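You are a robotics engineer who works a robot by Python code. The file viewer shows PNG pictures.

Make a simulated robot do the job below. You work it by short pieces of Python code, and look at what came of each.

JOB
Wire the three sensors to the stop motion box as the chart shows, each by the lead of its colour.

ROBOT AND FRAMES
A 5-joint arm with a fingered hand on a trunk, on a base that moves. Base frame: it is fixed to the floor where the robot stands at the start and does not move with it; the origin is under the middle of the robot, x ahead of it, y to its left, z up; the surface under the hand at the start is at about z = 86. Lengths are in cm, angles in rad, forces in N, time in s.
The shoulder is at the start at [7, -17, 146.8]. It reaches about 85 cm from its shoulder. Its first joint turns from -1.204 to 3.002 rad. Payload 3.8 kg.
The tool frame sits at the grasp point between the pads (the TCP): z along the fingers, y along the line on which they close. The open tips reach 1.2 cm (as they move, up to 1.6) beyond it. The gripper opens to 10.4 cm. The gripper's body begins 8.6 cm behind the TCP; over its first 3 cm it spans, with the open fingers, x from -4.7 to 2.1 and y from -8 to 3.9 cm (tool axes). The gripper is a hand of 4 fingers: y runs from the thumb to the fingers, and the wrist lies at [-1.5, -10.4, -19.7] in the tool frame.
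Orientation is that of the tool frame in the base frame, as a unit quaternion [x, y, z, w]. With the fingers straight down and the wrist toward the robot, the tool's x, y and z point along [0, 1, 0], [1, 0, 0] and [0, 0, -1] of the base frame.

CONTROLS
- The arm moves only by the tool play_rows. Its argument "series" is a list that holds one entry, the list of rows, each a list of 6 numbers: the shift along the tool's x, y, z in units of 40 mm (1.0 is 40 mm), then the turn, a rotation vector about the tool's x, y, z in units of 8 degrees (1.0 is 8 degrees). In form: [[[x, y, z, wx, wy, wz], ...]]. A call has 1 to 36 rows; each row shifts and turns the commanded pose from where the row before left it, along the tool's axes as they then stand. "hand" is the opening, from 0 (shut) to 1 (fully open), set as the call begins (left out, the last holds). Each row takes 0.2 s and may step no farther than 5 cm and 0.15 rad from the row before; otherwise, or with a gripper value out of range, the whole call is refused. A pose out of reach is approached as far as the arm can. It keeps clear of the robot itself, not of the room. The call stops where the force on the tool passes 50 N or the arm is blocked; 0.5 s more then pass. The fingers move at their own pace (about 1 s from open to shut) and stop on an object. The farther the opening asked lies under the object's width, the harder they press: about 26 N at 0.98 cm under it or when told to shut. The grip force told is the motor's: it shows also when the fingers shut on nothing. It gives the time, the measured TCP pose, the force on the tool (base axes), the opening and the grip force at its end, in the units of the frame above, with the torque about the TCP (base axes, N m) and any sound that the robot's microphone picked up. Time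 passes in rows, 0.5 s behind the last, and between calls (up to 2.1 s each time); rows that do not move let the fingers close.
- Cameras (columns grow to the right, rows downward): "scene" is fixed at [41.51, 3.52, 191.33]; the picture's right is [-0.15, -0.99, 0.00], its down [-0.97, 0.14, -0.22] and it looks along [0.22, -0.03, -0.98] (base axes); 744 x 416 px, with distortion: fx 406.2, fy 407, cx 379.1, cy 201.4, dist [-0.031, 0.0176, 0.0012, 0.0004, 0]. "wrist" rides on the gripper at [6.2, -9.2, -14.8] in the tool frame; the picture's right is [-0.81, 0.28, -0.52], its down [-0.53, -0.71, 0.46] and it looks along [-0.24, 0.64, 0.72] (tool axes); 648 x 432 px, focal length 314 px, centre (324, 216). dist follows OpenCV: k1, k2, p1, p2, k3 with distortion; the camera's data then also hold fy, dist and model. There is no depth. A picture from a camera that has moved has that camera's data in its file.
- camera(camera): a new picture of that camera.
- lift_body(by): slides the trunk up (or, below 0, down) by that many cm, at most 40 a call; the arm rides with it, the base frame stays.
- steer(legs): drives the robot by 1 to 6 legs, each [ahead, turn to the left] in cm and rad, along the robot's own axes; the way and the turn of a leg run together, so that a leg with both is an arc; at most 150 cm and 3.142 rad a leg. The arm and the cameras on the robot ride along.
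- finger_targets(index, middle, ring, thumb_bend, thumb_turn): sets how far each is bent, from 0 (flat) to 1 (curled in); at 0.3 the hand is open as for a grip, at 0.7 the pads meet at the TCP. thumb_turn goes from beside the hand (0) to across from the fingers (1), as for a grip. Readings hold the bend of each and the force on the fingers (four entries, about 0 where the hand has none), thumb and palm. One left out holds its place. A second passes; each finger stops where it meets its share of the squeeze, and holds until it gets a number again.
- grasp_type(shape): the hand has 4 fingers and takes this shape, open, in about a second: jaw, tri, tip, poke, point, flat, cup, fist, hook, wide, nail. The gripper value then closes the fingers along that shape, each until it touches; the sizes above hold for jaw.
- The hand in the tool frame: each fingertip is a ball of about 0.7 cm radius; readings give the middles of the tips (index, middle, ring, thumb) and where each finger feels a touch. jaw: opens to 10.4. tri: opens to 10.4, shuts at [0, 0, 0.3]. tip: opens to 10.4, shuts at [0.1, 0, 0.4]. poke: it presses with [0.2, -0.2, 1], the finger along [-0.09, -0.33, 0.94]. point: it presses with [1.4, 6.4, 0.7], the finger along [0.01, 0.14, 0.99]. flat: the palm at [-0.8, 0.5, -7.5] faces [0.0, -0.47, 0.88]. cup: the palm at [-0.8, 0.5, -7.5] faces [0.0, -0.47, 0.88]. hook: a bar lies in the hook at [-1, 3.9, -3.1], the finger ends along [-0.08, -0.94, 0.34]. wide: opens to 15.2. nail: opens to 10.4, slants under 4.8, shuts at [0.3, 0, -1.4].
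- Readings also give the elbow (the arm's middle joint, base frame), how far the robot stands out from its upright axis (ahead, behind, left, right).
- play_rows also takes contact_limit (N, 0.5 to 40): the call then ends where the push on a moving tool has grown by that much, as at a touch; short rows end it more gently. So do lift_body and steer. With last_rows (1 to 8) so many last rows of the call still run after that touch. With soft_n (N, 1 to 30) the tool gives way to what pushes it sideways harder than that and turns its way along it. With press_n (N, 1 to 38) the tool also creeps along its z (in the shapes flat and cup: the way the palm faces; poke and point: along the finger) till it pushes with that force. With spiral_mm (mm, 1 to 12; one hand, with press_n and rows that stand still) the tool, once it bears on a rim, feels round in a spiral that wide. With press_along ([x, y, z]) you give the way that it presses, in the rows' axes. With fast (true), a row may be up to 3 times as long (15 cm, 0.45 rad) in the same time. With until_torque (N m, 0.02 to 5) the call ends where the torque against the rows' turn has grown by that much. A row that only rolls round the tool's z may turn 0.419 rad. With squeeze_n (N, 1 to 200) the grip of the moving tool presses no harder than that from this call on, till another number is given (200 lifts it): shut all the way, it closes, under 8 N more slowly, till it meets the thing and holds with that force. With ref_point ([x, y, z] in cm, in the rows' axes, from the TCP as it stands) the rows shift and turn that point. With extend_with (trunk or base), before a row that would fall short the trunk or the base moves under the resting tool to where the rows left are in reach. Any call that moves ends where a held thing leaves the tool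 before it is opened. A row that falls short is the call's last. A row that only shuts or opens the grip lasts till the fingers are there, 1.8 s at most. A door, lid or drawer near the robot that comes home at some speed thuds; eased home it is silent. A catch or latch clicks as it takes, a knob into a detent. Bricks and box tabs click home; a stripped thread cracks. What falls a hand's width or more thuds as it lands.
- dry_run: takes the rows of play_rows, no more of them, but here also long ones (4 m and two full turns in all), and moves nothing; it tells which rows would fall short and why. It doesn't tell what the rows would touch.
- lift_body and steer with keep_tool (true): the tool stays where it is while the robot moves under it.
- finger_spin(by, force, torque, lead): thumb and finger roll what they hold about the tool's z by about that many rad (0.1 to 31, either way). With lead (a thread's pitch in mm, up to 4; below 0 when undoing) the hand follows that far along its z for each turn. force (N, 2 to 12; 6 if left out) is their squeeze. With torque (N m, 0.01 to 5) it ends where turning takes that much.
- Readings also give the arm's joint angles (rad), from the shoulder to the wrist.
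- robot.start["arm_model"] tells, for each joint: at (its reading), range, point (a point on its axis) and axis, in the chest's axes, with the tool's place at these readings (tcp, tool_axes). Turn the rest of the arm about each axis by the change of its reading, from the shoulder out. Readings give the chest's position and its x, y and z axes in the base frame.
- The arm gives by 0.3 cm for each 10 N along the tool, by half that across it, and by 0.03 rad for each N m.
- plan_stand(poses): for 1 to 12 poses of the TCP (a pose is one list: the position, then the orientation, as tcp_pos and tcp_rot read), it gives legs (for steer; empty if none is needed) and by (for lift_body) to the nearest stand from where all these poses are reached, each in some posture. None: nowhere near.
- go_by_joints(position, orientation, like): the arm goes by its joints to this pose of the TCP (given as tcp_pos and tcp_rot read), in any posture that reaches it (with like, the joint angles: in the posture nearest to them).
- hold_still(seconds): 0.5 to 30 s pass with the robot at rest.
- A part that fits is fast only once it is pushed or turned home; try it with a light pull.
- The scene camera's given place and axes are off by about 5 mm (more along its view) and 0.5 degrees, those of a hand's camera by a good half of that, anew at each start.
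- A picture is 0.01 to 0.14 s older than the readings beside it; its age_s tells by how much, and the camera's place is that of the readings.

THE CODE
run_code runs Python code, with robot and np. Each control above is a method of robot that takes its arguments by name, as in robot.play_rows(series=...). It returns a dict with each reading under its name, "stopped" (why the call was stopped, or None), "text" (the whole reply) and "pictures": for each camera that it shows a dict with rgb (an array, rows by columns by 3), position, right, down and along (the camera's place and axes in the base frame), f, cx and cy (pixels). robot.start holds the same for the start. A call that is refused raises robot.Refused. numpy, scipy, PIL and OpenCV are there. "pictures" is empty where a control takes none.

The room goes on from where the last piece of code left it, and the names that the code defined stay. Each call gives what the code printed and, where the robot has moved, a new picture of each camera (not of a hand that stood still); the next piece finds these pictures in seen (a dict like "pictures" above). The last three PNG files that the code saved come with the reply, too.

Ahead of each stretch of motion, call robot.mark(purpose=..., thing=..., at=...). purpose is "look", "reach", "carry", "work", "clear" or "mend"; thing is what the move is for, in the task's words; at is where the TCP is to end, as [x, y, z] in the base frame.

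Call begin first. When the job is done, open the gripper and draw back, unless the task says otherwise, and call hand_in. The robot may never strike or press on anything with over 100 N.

Request:
begin()

```text
The code runs in /workdir/runs/start0.
clock: 0.0
tcp_pos: [42.35, -26.42, 114.01]
tcp_rot: [0.707, 0.707, 0.0, 0.0]
wrist_force: [-0.5, -0.9, -0.2]
moment: [0.03, -0.01, 0.01]
finger_gap: 10.35
grasp_force: 0.1
shape: jaw
bend: [0.3, 0.3, 0.3, 0.3, 0.97]
finger forces: [0.0, 0.0, 0.0, 0.0, 0.0, 0.0]
fingertips: [[0.64, 5.78, 0.3], [-1.11, 5.91, 0.37], [-2.8, 5.93, -0.07], [0.02, -5.89, 0.25]]
joint angles: [-0.925, 2.403, 0.0, 2.344, 0.0, -0.773, 2.403]
elbow: [28.9, -39.8, 159.42]
trunk travel left (down, up): [-92.0, 2.0]
robot x, y, heading: [0.05, -0.31, 0.001]
stands out: [49.9, 27.2, 30.9, 47.7]
chest position: [-0.01, -0.13, 146.82]
chest axes: [[1.0, 0.0, -0.0001], [0.0, 1.0, 0.0002], [0.0001, -0.0002, 1.0]]
at 0 s; pictures: scene, wrist
```

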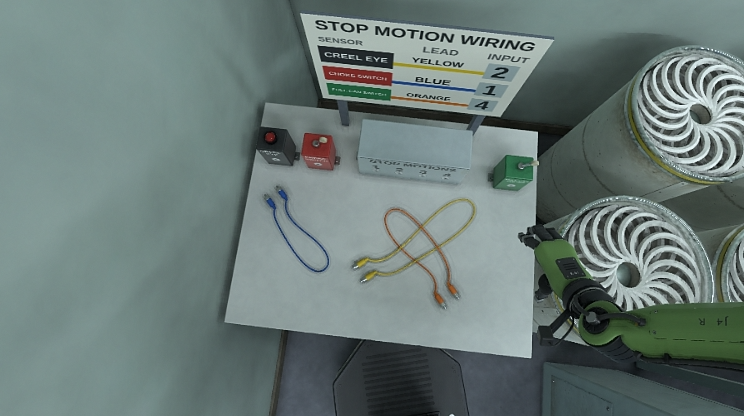

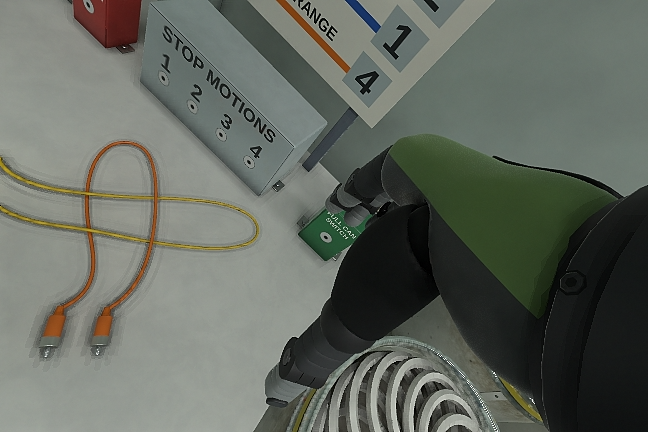

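```python
import numpy as np, cv2, json
from PIL import Image
s=robot.start
print(s.keys())
for k,v in s.items():
    if k not in('pictures','text'): print(k,v)
for k,p in s['pictures'].items():
    print(k,{a:b for a,b in p.items() if a!='rgb'})
sc=s['pictures']['scene']['rgb']; wr=s['pictures']['wrist']['rgb']
Image.fromarray(sc[0:230,230:570]).resize((1360,920),Image.LANCZOS).save('a.png')
Image.fromarray(sc[160:340,230:570]).resize((1700,900),Image.LANCZOS).save('b.png')
Image.fromarray(wr[0:432,0:400]).resize((1200,1296),Image.LANCZOS).save('c.png')
```

```text
dict_keys(['stopped', 'text', 'clock', 'tcp_pos', 'tcp_rot', 'wrist_force', 'moment', 'finger_gap', 'grasp_force', 'shape', 'bend', 'finger forces', 'fingertips', 'joint angles', 'elbow', 'trunk travel left (down, up)', 'robot x, y, heading', 'stands out', 'chest position', 'chest axes', 'pictures', 'arm_model'])
stopped None
clock 0.0
tcp_pos [42.35, -26.42, 114.01]
tcp_rot [0.707, 0.707, 0.0, 0.0]
wrist_force [-0.5, -0.9, -0.2]
moment [0.03, -0.01, 0.01]
finger_gap 10.35
grasp_force 0.1
shape jaw
bend [0.3, 0.3, 0.3, 0.3, 0.97]
finger forces [0.0, 0.0, 0.0, 0.0, 0.0, 0.0]
fingertips [[0.64, 5.78, 0.3], [-1.11, 5.91, 0.37], [-2.8, 5.93, -0.07], [0.02, -5.89, 0.25]]
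joint angles [-0.925, 2.403, 0.0, 2.344, 0.0, -0.773, 2.403]
elbow [28.9, -39.8, 159.42]
trunk travel left (down, up) [-92.0, 2.0]
robot x, y, heading [0.05, -0.31, 0.001]
stands out [49.9, 27.2, 30.9, 47.7]
chest position [-0.01, -0.13, 146.82]
chest axes [[1.0, 0.0, -0.0001], [0.0, 1.0, 0.0002], [0.0001, -0.0002, 1.0]]
arm_model {'at': [-0.92502, 2.40297, 0.0, 2.34468, 0.0, -0.7737, 2.40297], 'range': [[-1.15192, 2.96706], [-0.40143, 2.56563], [0.0, 0.0], [0.03491, 2.51327], [0.0, 0.0], [-2.00713, 2.00713], [-3.00197, 3.00197]], 'point': [[6.99, -10.01, 0.01], [6.99, -16.93, 0.01], [13.01, -23.78, 4.54], [28.82, -39.78, 12.76], [31.48, -36.94, 4.04], [31.82, -27.88, -12.96], [35.13, -27.88, -17.36]], 'axis': [[0.0, -1.0, 0.0002], [-0.6018, 0.0002, 0.7986], [0.0, 0.0, 0.0], [0.5377, 0.7395, 0.4051], [0.0, 0.0, 0.0], [0.5377, 0.7395, 0.4051], [0.6018, -0.0001, -0.7987]], 'slides': [False, False, False, False, False, False, False], 'tcp': [42.27, -26.38, -32.69], 'tool_axes': [[0.0, 1.0, -0.0001], [1.0, 0.0, -0.0001], [-0.0001, -0.0001, -1.0]]}
scene {'position': array([ 41.51,   3.52, 191.33]), 'right': array([-0.1458, -0.9893,  0.    ]), 'down': array([-0.9653,  0.1422, -0.2191]), 'along': array([ 0.2167, -0.0319, -0.9757]), 'f': 406.2, 'cx': 379.1, 'cy': 201.4, 'fy': 407.0, 'dist': array([-0.031 ,  0.0176,  0.0012,  0.0004,  0.    ]), 'model': 'radial', 'age_s': 0.058}
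wrist {'position': array([ 33.03, -20.26, 129.01]), 'right': array([ 0.2748, -0.8111,  0.5163]), 'down': array([-0.7136, -0.532 , -0.4558]), 'along': array([ 0.6444, -0.2432, -0.725 ]), 'f': 313.5, 'cx': 324.0, 'cy': 216.0, 'age_s': 0.036}
at 0 s; pictures: a.png, b.png, c.png
```

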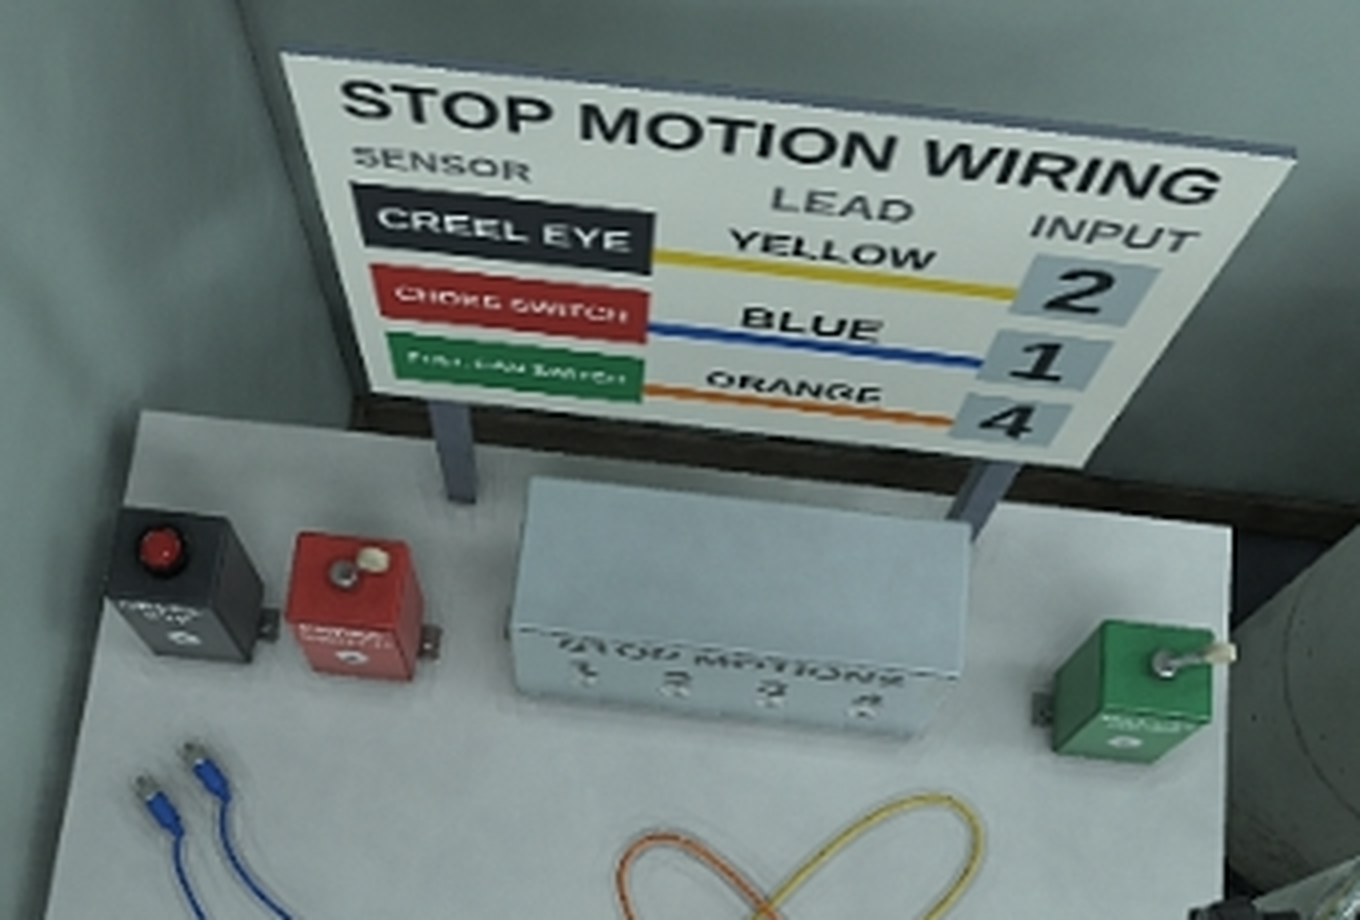

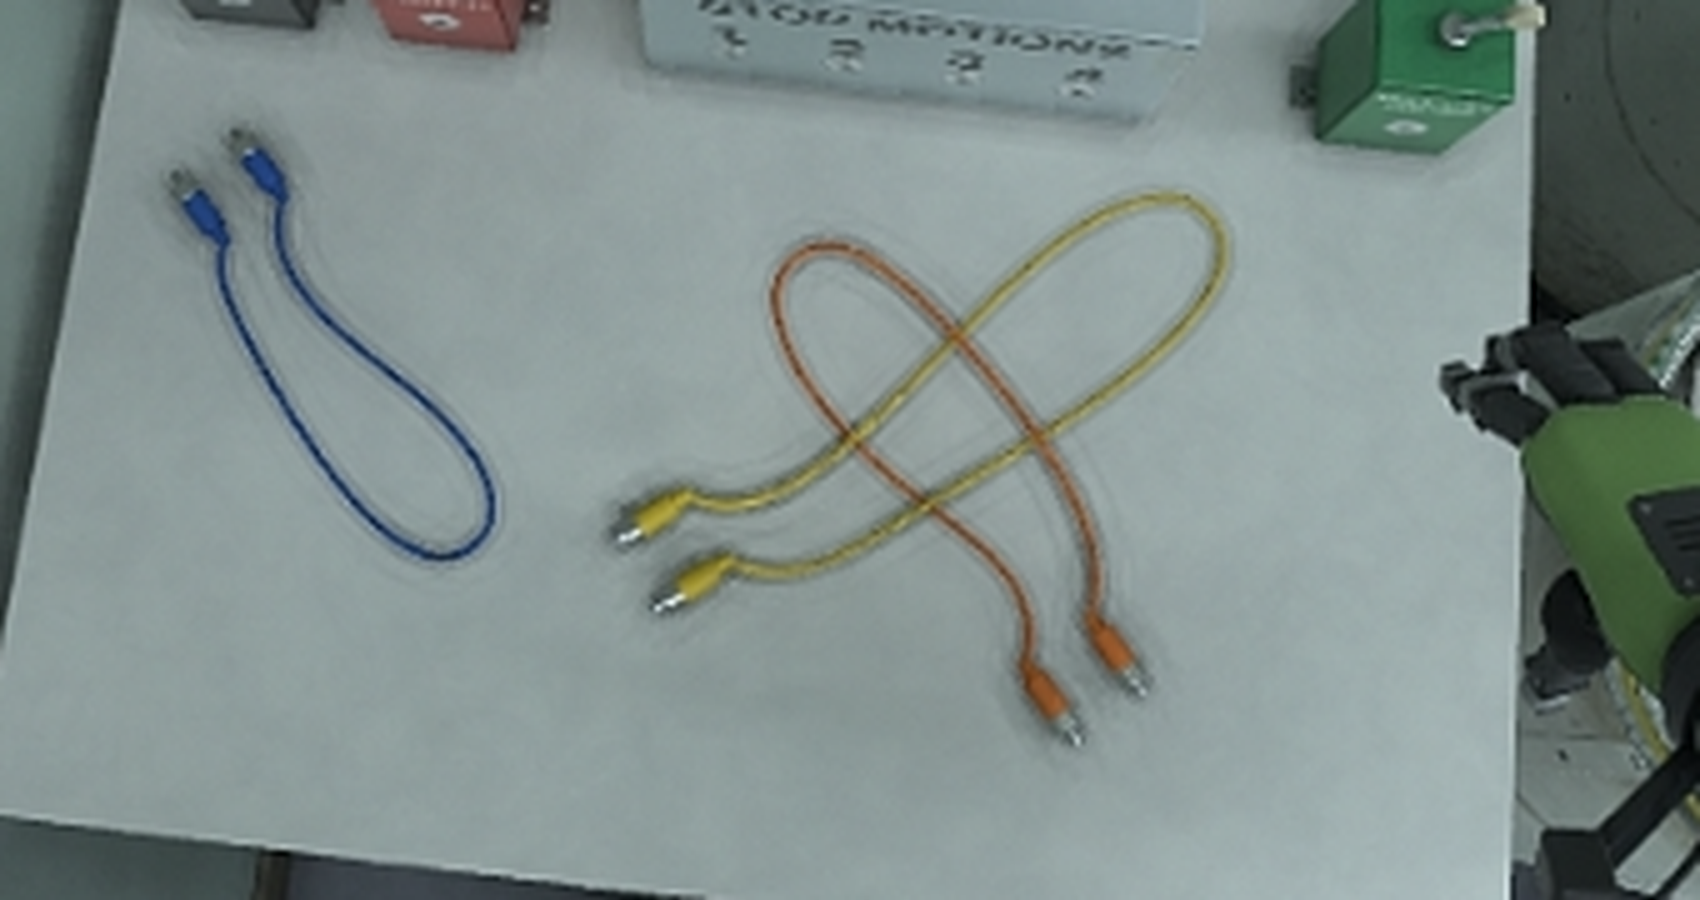

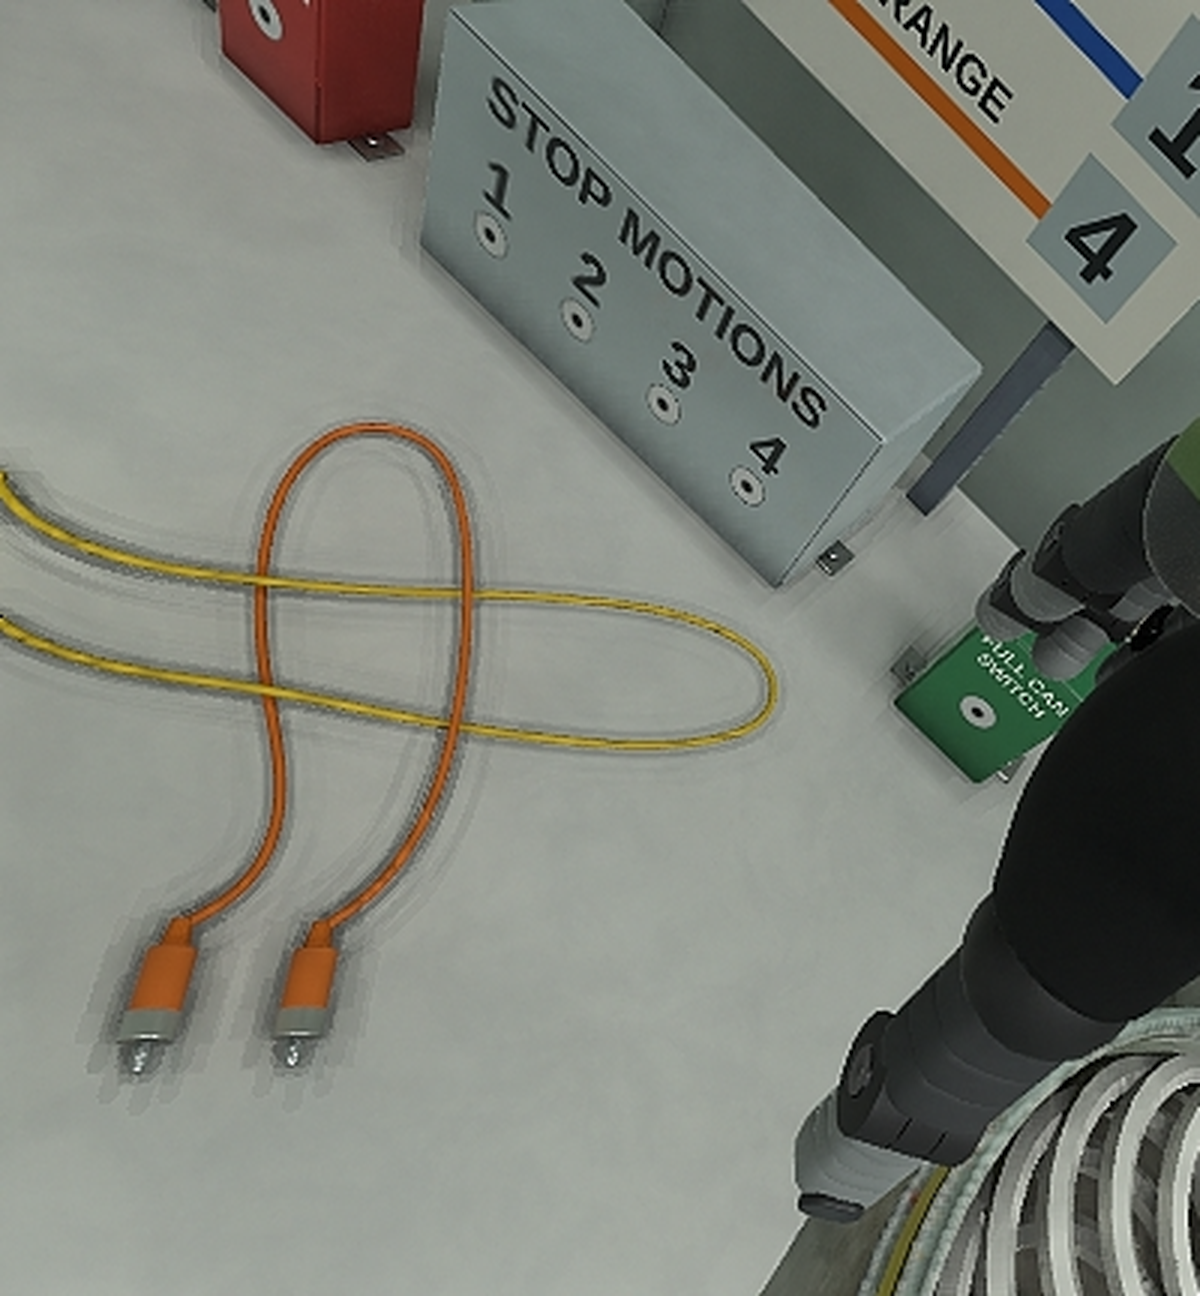

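```python
from scipy.spatial.transform import Rotation as Rot
np.set_printoptions(precision=2,suppress=True,linewidth=150)
def ray(p,u,v):
    fx=p['f']; fy=p.get('fy',fx)
    if 'dist' in p and p['dist'] is not None:
        K=np.array([[fx,0,p['cx']],[0,fy,p['cy']],[0,0,1.]])
        x,y=cv2.undistortPoints(np.array([[[u,v]]],float),K,np.array(p['dist'],float))[0,0]
    else: x,y=(u-p['cx'])/fx,(v-p['cy'])/fy
    d=x*np.array(p['right'])+y*np.array(p['down'])+np.array(p['along'])
    return np.array(p['position'],float),d/np.linalg.norm(d)
def onz(p,u,v,z):
    o,d=ray(p,u,v); return o+d*(z-o[2])/d[2]
def proj(p,X):
    X=np.atleast_2d(X)-np.array(p['position']); z=X@np.array(p['along']); x=X@np.array(p['right'])/z; y=X@np.array(p['down'])/z
    fx=p['f']; fy=p.get('fy',fx)
    if 'dist' in p and p['dist'] is not None:
        k1,k2,p1,p2,k3=p['dist']; r2=x*x+y*y; k=1+k1*r2+k2*r2**2+k3*r2**3
        x,y=x*k+2*p1*x*y+p2*(r2+2*x*x), y*k+p1*(r2+2*y*y)+2*p2*x*y
    return np.stack([fx*x+p['cx'],fy*y+p['cy']],1)
def tri(obs):
    A=np.zeros((3,3));b=np.zeros(3);R=[ray(*o) for o in obs]
    for o,d in R:
        M=np.eye(3)-np.outer(d,d);A+=M;b+=M@o
    X=np.linalg.solve(A,b)
    return X,[round(float(np.linalg.norm(np.cross(X-o,d))),2) for o,d in R]
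S0=s['pictures']['scene'];W0=s['pictures']['wrist']
def A(u,v): return (S0,230+(u+.5)/4-.5,(v+.5)/4-.5)
def B(u,v): return (S0,230+(u+.5)/5-.5,160+(v+.5)/5-.5)
def C(u,v): return (W0,(u+.5)/3-.5,(v+.5)/3-.5)
pairs={'in1':(A(584,679),C(490,235)),'in2':(A(677,689),C(577,320)),'in3':(A(769,699),C(664,404)),'in4':(A(862,709),C(747,486)),
'green':(A(1124,742),C(978,711)),'red':(A(351,658),C(265,14)),
'boxTL':(A(514,628),C(450,10)),'boxTR':(A(962,675),C(884,440)),'boxBL':(A(519,692),C(421,245)),'boxBR':(A(915,736),C(778,587)),'boxbackTR':(A(971,522),C(981,368)),
'greenBL':(A(1055,753),C(895,702)),'greenBR':(A(1153,763),C(977,783)),'redBR':(A(412,680),C(318,143)),
'o1tip':(B(1078,742),C(135,1070)),'o2tip':(B(1146,694),C(290,1063)),'o1rear':(B(1028,664),C(183,921)),'o2rear':(B(1094,616),C(323,926)),
'cross1':(B(853,437),C(262,582)),'cross2':(B(957,335),C(467,594)),'cross3':(B(928,503),C(268,690)),'cross4':(B(1040,439),C(456,725))}
for k,o in pairs.items(): print(k,*tri(o))
print('table',[onz(S0,*uv,86) for uv in [(265,102),(538,131),(531,358),(224,322)]])
for k,uv in dict(b1t=(172,172),b1r=(224,244),b2t=(235,130),b2r=(283,200),y1t=(615,543),y1r=(692,495),y2t=(652,608),y2r=(733,563),o1t=(1078,742),o1r=(1028,664),o2t=(1146,694),o2r=(1094,616)).items():
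    print(k,onz(*B(*uv),87))
print('black',onz(*A(184,639),90.5), onz(*A(152,653),86), onz(*A(250,661),86))
print('red',onz(*A(351,658),90.5), onz(*A(310,671),86), onz(*A(412,680),86))
```

```text
in1 [72.54 -0.3  90.66] [0.24, 0.24]
in2 [70.98 -6.16 90.65] [0.23, 0.23]
in3 [ 69.5  -12.    90.56] [0.29, 0.29]
in4 [ 67.94 -17.83  90.53] [0.27, 0.27]
green [ 63.12 -34.1   91.07] [0.38, 0.38]
red [76.23 14.36 90.84] [0.38, 0.38]
boxTL [73.52  3.65 99.71] [0.27, 0.27]
boxTR [ 66.68 -22.12  99.75] [0.25, 0.25]
boxBL [73.86  3.95 85.7 ] [0.32, 0.32]
boxBR [ 66.75 -22.05  86.13] [0.38, 0.38]
boxbackTR [ 76.08 -24.59  99.65] [0.25, 0.25]
greenBL [ 64.07 -30.97  86.49] [0.31, 0.31]
greenBR [ 62.42 -37.39  86.35] [0.31, 0.31]
redBR [75.65 11.04 86.02] [0.29, 0.29]
o1tip [ 35.44 -12.57  85.01] [0.14, 0.14]
o2tip [ 37.28 -16.42  85.21] [0.17, 0.17]
o1rear [ 39.72 -10.67  85.95] [0.25, 0.25]
o2rear [ 41.53 -14.44  85.83] [0.21, 0.21]
cross1 [52.38 -3.76 85.57] [0.25, 0.25]
cross2 [ 56.87 -10.07  85.44] [0.25, 0.25]
cross3 [48.44 -7.04 85.64] [0.23, 0.23]
cross4 [ 50.86 -13.43  85.67] [0.3, 0.3]
table [array([98.06, 27.8 , 86.  ]), array([ 78.3 , -46.54,  86.  ]), array([ 20.49, -31.15,  86.  ]), array([40.02, 43.04, 86.  ])]
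b1t [71.12 30.   87.  ]
b1r [66.84 27.61 87.  ]
b2t [72.92 26.47 87.  ]
b2r [68.74 24.3  87.  ]
y1t [48.49  9.3  87.  ]
y1r [50.32  5.09 87.  ]
y2t [45.01  7.88 87.  ]
y2r [46.63  3.51 87.  ]
o1t [ 35.42 -12.22  87.  ]
o1r [ 39.52 -10.41  87.  ]
o2t [ 37.21 -16.01  87.  ]
o2r [ 41.36 -14.12  87.  ]
black [78.96 25.33 90.5 ] [79.96 28.55 86.  ] [78.4  21.98 86.  ]
red [76.06 14.66 90.5 ] [77.1  18.02 86.  ] [75.45 11.24 86.  ]
at 0 s; pictures: none, as the robot has not moved
```

```python
AM=s['arm_model']; JI=[0,1,3,5,6]
Q0=np.array(AM['at'])[JI]; RNG=np.array(AM['range'])[JI]; PT=np.array(AM['point'])[JI]; AX=np.array(AM['axis'])[JI]; AX/=np.linalg.norm(AX,axis=1)[:,None]
T0=np.array(AM['tcp']); R0=np.array(AM['tool_axes']).T
def rotm(a,t):
    x,y,z=a;c=np.cos(t);s_=np.sin(t);C_=1-c
    return np.array([[c+x*x*C_,x*y*C_-z*s_,x*z*C_+y*s_],[y*x*C_+z*s_,c+y*y*C_,y*z*C_-x*s_],[z*x*C_-y*s_,z*y*C_+x*s_,c+z*z*C_]])
def Rz(t): return rotm((0,0,1),t)
def fkc(q):
    R=np.eye(3);t=np.zeros(3);P=[];Ax=[]
    for i in range(5):
        P.append(R@PT[i]+t);Ax.append(R@AX[i])
        M=rotm(AX[i],q[i]-Q0[i]); t=t+R@(PT[i]-M@PT[i]); R=R@M
    return R@T0+t,R@R0,np.array(P),np.array(Ax)
for q in [np.zeros(5),Q0]:
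    p,R,P,Ax=fkc(q);print(p);print(R);print(P);print(Ax)
print('wrist in tool',R0.T@(PT[3]-T0), R0.T@(PT[4]-T0))
for nm,uv,z in [('wall floor',(286,335),0),('wall floor',(274,416),0),('wall corner',(318,100),0),('backwall',(570,135),0),('base',(333,385),25),('base',(362,342),25),('base',(445,352),25),('base',(462,375),25),('base',(468,416),25),('cab',(545,362),80),('cab',(545,362),60),('can',(557,240),90),('can',(630,272),90),('can',(700,115),90),('chart TL',(301,14),130),('chart BL',(323,98),105),('chart BR',(501,117),105)]:
    print(nm,onz(S0,*uv,z))
print('chart BR',tri([A(1084,468),C(1115,383)]), tri([A(968,540),C(927,514)]))
Image.fromarray(sc[280:416,240:744]).resize((1512,408),Image.LANCZOS).save('a.png')
Image.fromarray(wr[290:380,20:130]).resize((1100,900),Image.BICUBIC).save('b.png')
Image.fromarray(wr[60:260,140:380]).resize((1440,1200),Image.BICUBIC).save('c.png')
```

```text
[  3.47 -15.44 -84.33]
[[ 0.   0.8 -0.6]
 [ 1.  -0.  -0. ]
 [-0.  -0.6 -0.8]]
[[  6.99 -10.01   0.01]
 [  6.99 -16.93   0.01]
 [  9.95 -16.94 -33.94]
 [  6.99 -16.94 -62.28]
 [  6.99 -16.94 -67.79]]
[[ 0. -1.  0.]
 [-1.  0. -0.]
 [-0. -1.  0.]
 [-0. -1.  0.]
 [-0. -0. -1.]]
[ 42.27 -26.38 -32.69]
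[[ 0.  1. -0.]
 [ 1.  0. -0.]
 [-0. -0. -1.]]
[[  6.99 -10.01   0.01]
 [  6.99 -16.93   0.01]
 [ 28.82 -39.78  12.76]
 [ 31.82 -27.88 -12.96]
 [ 35.13 -27.88 -17.36]]
[[ 0.   -1.    0.  ]
 [-0.6   0.    0.8 ]
 [ 0.54  0.74  0.41]
 [ 0.54  0.74  0.41]
 [ 0.6  -0.   -0.8 ]]
wrist in tool [ -1.5  -10.45 -19.73] [ -1.5   -7.14 -15.33]
wall floor [29.15 47.82  0.  ]
wall floor [-3.65 56.38  0.  ]
wall corner [141.25  20.53   0.  ]
backwall [ 103.93 -103.03    0.  ]
base [ 9.94 26.03 25.  ]
base [23.89 12.88 25.  ]
base [ 15.5  -18.53  25.  ]
base [  6.26 -23.51  25.  ]
base [ -8.38 -23.04  25.  ]
cab [ 17.79 -36.52  80.  ]
cab [ 13.53 -43.71  60.  ]
can [ 47.69 -42.62  90.  ]
can [ 37.25 -58.79  90.  ]
can [ 75.18 -89.7   90.  ]
chart TL [ 90.16  10.11 130.  ]
chart BL [ 86.84   9.99 105.  ]
chart BR [ 76.22 -29.86 105.  ]
chart BR (array([ 77.06, -30.72, 103.23]), [0.23, 0.23]) (array([ 80.32, -28.41,  84.82]), [0.06, 0.06])
at 0 s; pictures: a.png, b.png, c.png
```

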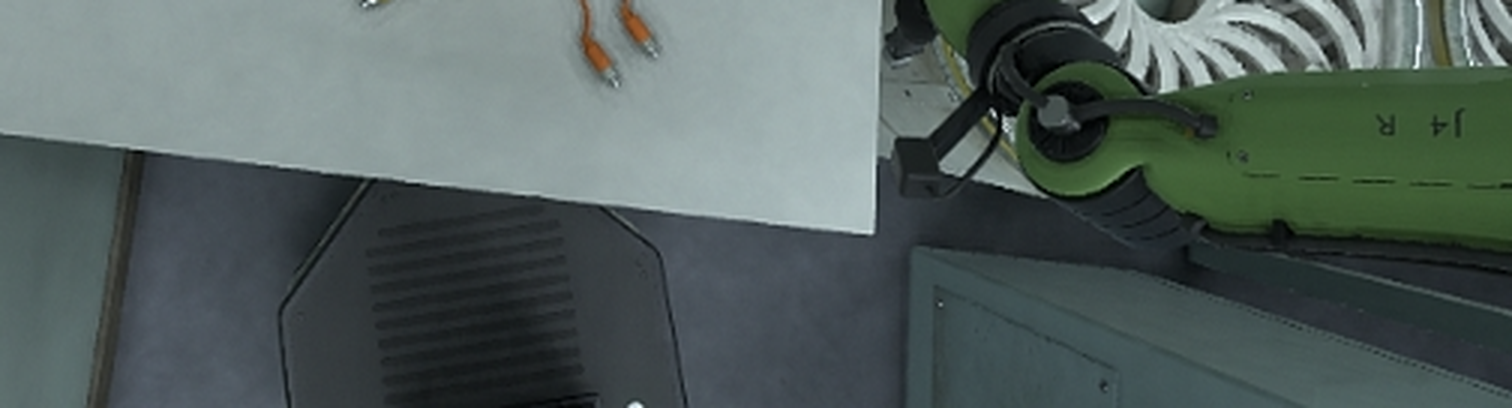

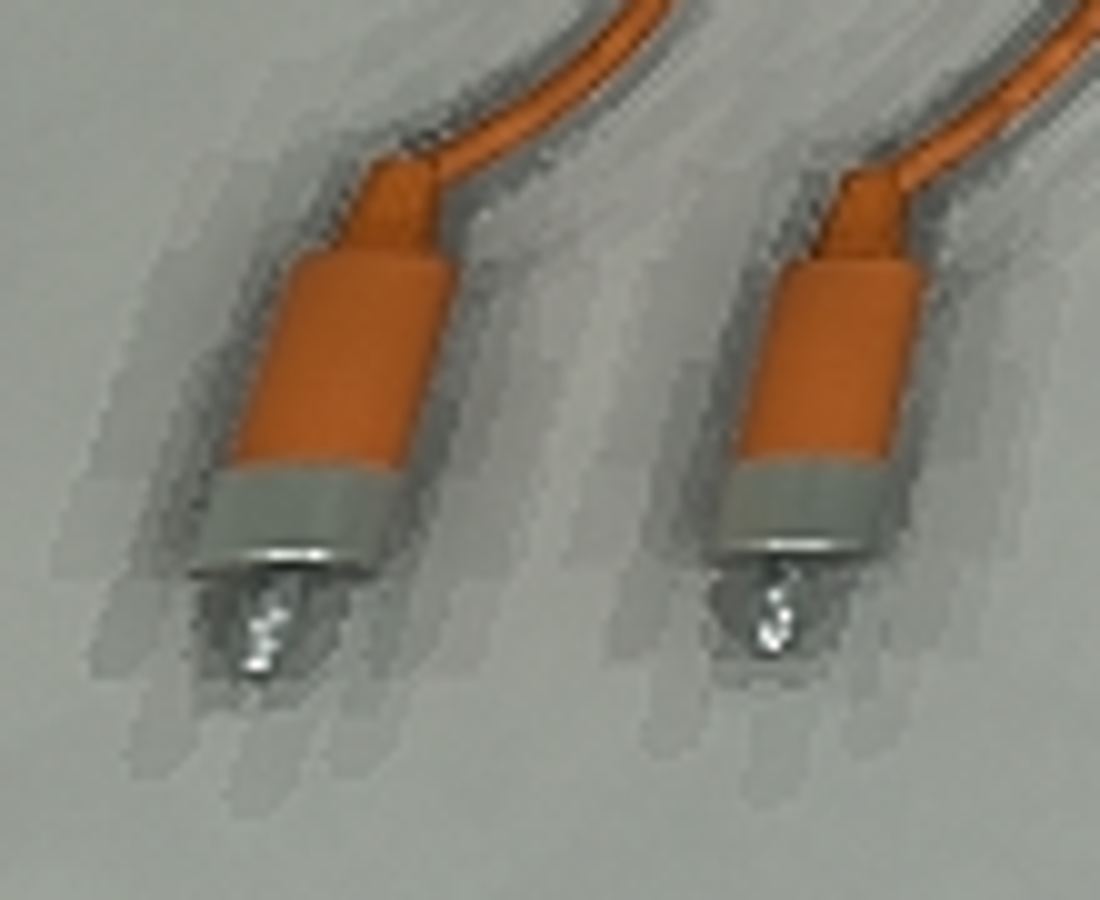

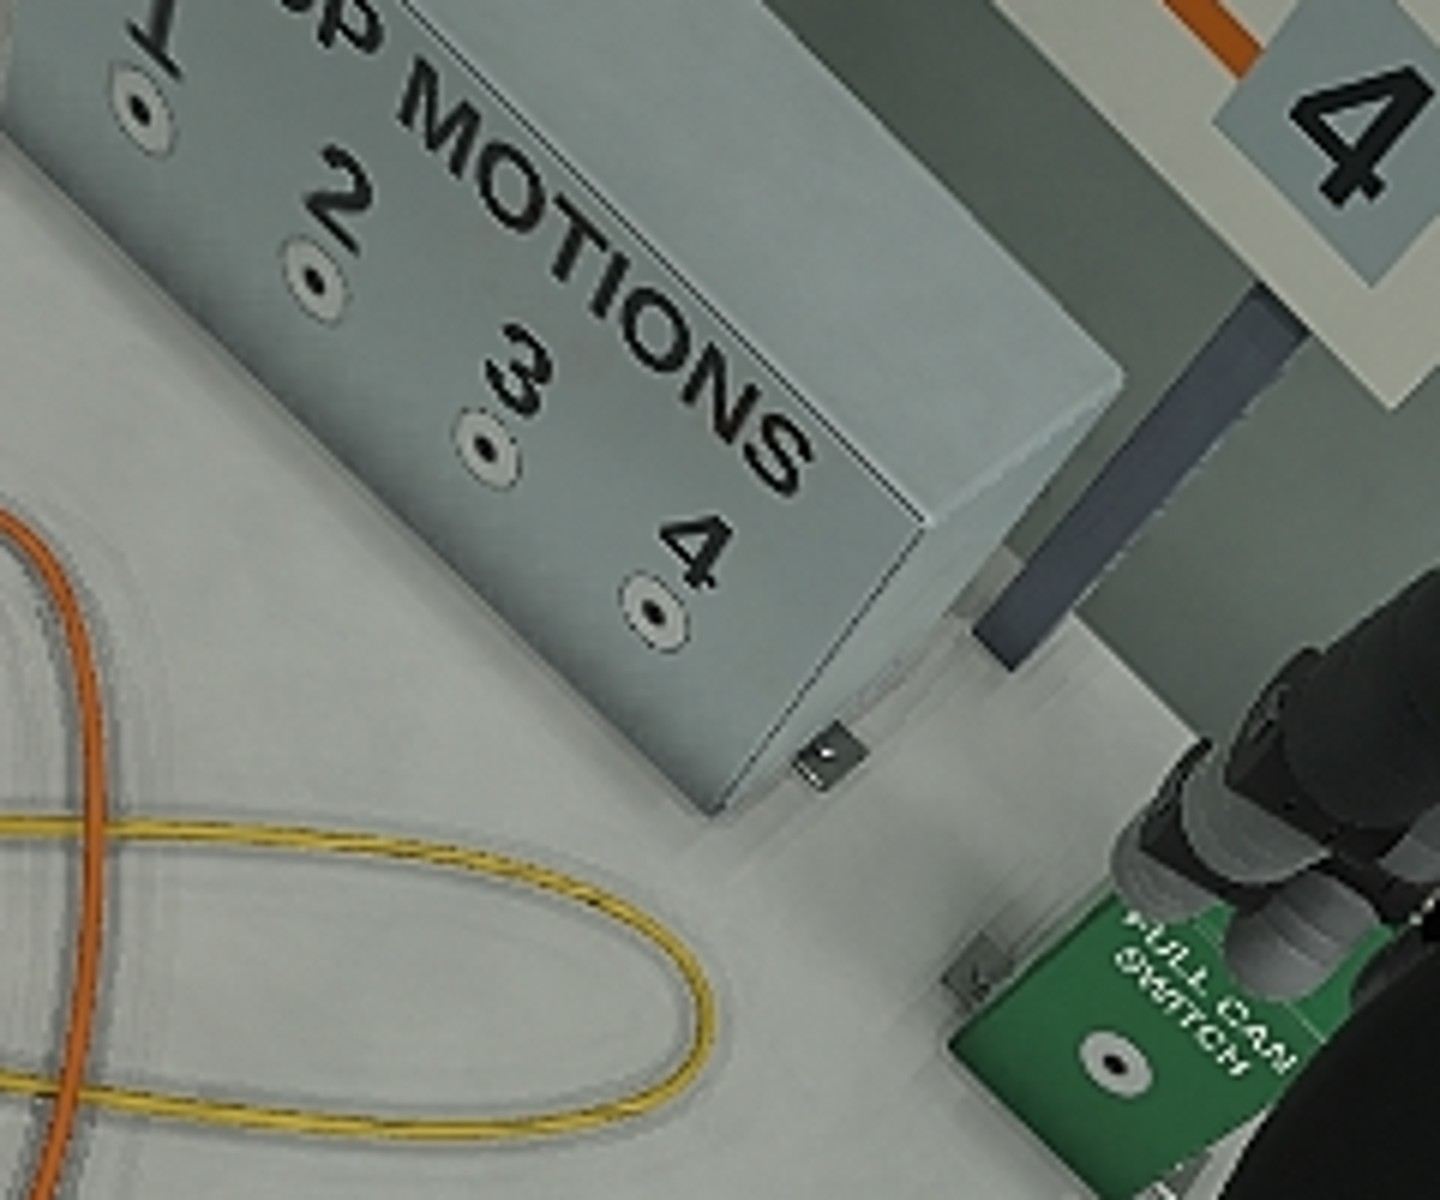

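```python
def dr(rows):
    r=robot.dry_run(series=[rows]); print(r['text']); return r
r=dr([[0,0,0,0,0,1]]*8); print(r.keys())
r=dr([[0,0,0,0,0,-1]]*8)
r=dr([[1,0,0,0,0,0]]*8)
r=dr([[0,0,1,0,0,0]]*6)
r=dr([[0,1,0,0,0,0]]*8)
r=dr([[0,0,0,0,1,0]]*6)
r=dr([[0,0,0,0,-1,0]]*6)
```

```text
would fall short: row 1, 2, 3, 4, 5, 6, 7, 8 (row 1: the arm can't take that pose from this posture; short by 0.1 cm and 0.122 rad; no clear posture reaches the last pose from here; with extend_with the robot looks for a place from which the rows are in reach)
fingertips at the last pose, as now bent (base frame): [[45.4, -31.4, 113.8], [43.9, -32.2, 113.7], [42.3, -32.9, 114.1], [39.7, -21.1, 113.9]]
dict_keys(['stopped', 'text', 'would fall short', 'fingertips at the last pose, as now bent (base frame)', 'pictures'])
would fall short: row 1, 2, 3, 5 (row 1: the arm can't take that pose from this posture; short by 0.1 cm and 0.105 rad; no clear posture reaches the last pose from here; with extend_with the robot looks for a place from which the rows are in reach)
fingertips at the last pose, as now bent (base frame): [[44.3, -20.9, 113.8], [45.8, -21.6, 113.7], [47.4, -22.3, 114.1], [39.7, -31.7, 113.9]]
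would fall short: row 1, 2, 3, 4, 5, 6, 7, 8 (row 1: the arm can't take that pose from this posture; short by 3.1 cm and 0.0 rad; no clear posture reaches the last pose from here; with extend_with the robot looks for a place from which the rows are in reach)
fingertips at the last pose, as now bent (base frame): [[48.1, 6.2, 113.8], [48.2, 4.5, 113.7], [48.2, 2.8, 114.1], [36.4, 5.6, 113.9]]
would fall short: row 1, 2, 3, 4, 5, 6 (row 1: the arm can't take that pose from this posture; short by 3.7 cm and 0.0 rad; no clear posture reaches the last pose from here; it does with the tool turned by [0.0, -0.524, 0.0] rad about the base axes; with extend_with the robot looks for a place from which the rows are in reach)
fingertips at the last pose, as now bent (base frame): [[48.1, -25.8, 89.8], [48.2, -27.5, 89.7], [48.2, -29.2, 90.1], [36.4, -26.4, 89.9]]
would fall short: row 2, 3, 4, 5, 6, 7, 8 (row 2: joint 2 at its end (1 is at the shoulder); short by 3.9 cm and 0.0 rad; no clear posture reaches the last pose from here; it does with the base 30.0 cm ahead and 0.0 to the left; it does with the tool turned by [-0.192, -0.192, 0.0] rad about the base axes; with extend_with the robot looks for a place from which the rows are in reach)
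fingertips at the last pose, as now bent (base frame): [[80.1, -25.8, 113.8], [80.2, -27.5, 113.7], [80.2, -29.2, 114.1], [68.4, -26.4, 113.9]]
would fall short: row 1, 2, 3, 5 (row 1: the arm can't take that pose from this posture; short by 0.1 cm and 0.122 rad; no clear posture reaches the last pose from here; it does with the tool turned by [-0.367, -0.244, -0.279] rad about the base axes; with extend_with the robot looks for a place from which the rows are in reach)
fingertips at the last pose, as now bent (base frame): [[48.1, -25.8, 114.3], [48.2, -26.8, 113.0], [48.2, -28.3, 112.0], [36.4, -26.3, 114.0]]
would fall short: row 1, 2, 3, 4, 5, 6 (row 1: the arm can't take that pose from this posture; short by 0.2 cm and 0.122 rad; no clear posture reaches the last pose from here; it does with the tool turned by [0.524, 0.0, 0.0] rad about the base axes; with extend_with the robot looks for a place from which the rows are in reach)
fingertips at the last pose, as now bent (base frame): [[48.1, -26.2, 113.5], [48.2, -27.4, 114.6], [48.2, -28.3, 116.2], [36.4, -26.6, 114.0]]
at 0 s; pictures: scene, wrist
```

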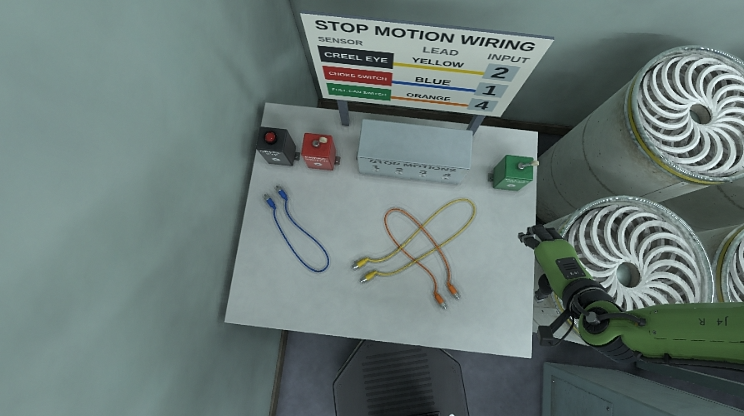

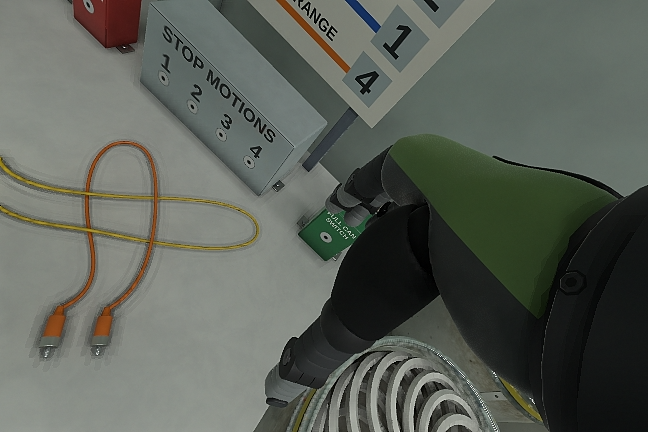

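```python
from scipy.optimize import least_squares
def pose(r): return np.array(r['tcp_pos'],float),Rot.from_quat(r['tcp_rot']).as_matrix()
def chest(r): return np.array(r['chest position'],float),np.array(r['chest axes'],float).T
def qof(r): return np.array(r['joint angles'],float)[JI]
def fk(q,ch):
    p,R,P,Ax=fkc(q); return ch[0]+ch[1]@p,ch[1]@R
def rows_from(p0,R0_,poses):
    rows=[];p,R=p0,R0_
    for p1,R1 in poses:
        rows.append(list(R.T@(p1-p)/4)+list(Rot.from_matrix(R.T@R1).as_rotvec()/np.radians(8)))
        p,R=p1,R1
    return [[float(x) for x in r] for r in rows]
cur=s
ch=chest(cur);q=qof(cur);p,R=pose(cur)
print(fk(q,ch),p,R)
def short(r): return r['text'].split('\nfingertips')[0]
for dq in [np.array([0.5,-0.8,-0.5,0.3,-0.5]),np.array([1.0,-1.6,-0.8,0.3,-1.5])]:
    P=[fk(q+dq*t,ch) for t in np.linspace(0,1,21)]
    print(P[-1][0],short(robot.dry_run(series=[rows_from(*P[0],P[1:])])))
for d in [0.02,0.05,0.1,0.2,0.4]:
    print('z',d*4,short(robot.dry_run(series=[[[0,0,d,0,0,0]]])))
for d in [0.05,0.1,0.2,0.4]:
    print('yaw',d*8,short(robot.dry_run(series=[[[0,0,0,0,0,d]]])))
print(short(robot.dry_run(series=[[[0,0,0.1,0,0,0]]*20])))
print(short(robot.dry_run(series=[[[0,0,0.025,0,0,0]]*36])))
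```

```text
(array([ 42.27, -26.51, 114.12]), array([[-0.,  1., -0.],
       [ 1.,  0.,  0.],
       [ 0., -0., -1.]])) [ 42.35 -26.42 114.01] [[ 0.  1.  0.]
 [ 1.  0.  0.]
 [ 0.  0. -1.]]
[ 54.66 -48.15 123.22] every row is in reach
[ 59.67 -49.83 113.9 ] every row is in reach
z 0.08 every row is in reach
z 0.2 every row is in reach
z 0.4 every row is in reach
z 0.8 would fall short: row 1 (row 1: the arm can't take that pose from this posture; short by 0.6 cm and 0.0 rad; no clear posture reaches the last pose from here; with extend_with the robot looks for a place from which the rows are in reach)
z 1.6 would fall short: row 1 (row 1: the arm can't take that pose from this posture; short by 1.4 cm and 0.0 rad; no clear posture reaches the last pose from here; with extend_with the robot looks for a place from which the rows are in reach)
yaw 0.4 every row is in reach
yaw 0.8 every row is in reach
yaw 1.6 every row is in reach
yaw 3.2 every row is in reach
would fall short: row 2, 4, 6, 8, 10, 12, 15, 18 (row 2: the arm can't take that pose from this posture; short by 0.5 cm and 0.0 rad; no clear posture reaches the last pose from here; it does with the tool turned by [-0.262, 0.0, 0.0] rad about the base axes; with extend_with the robot looks for a place from which the rows are in reach)
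would fall short: row 6, 28, 36 (row 6: the arm can't take that pose from this posture; short by 0.3 cm and 0.017 rad; no clear posture reaches the last pose from here; with extend_with the robot looks for a place from which the rows are in reach)
at 0 s; pictures: scene, wrist
```

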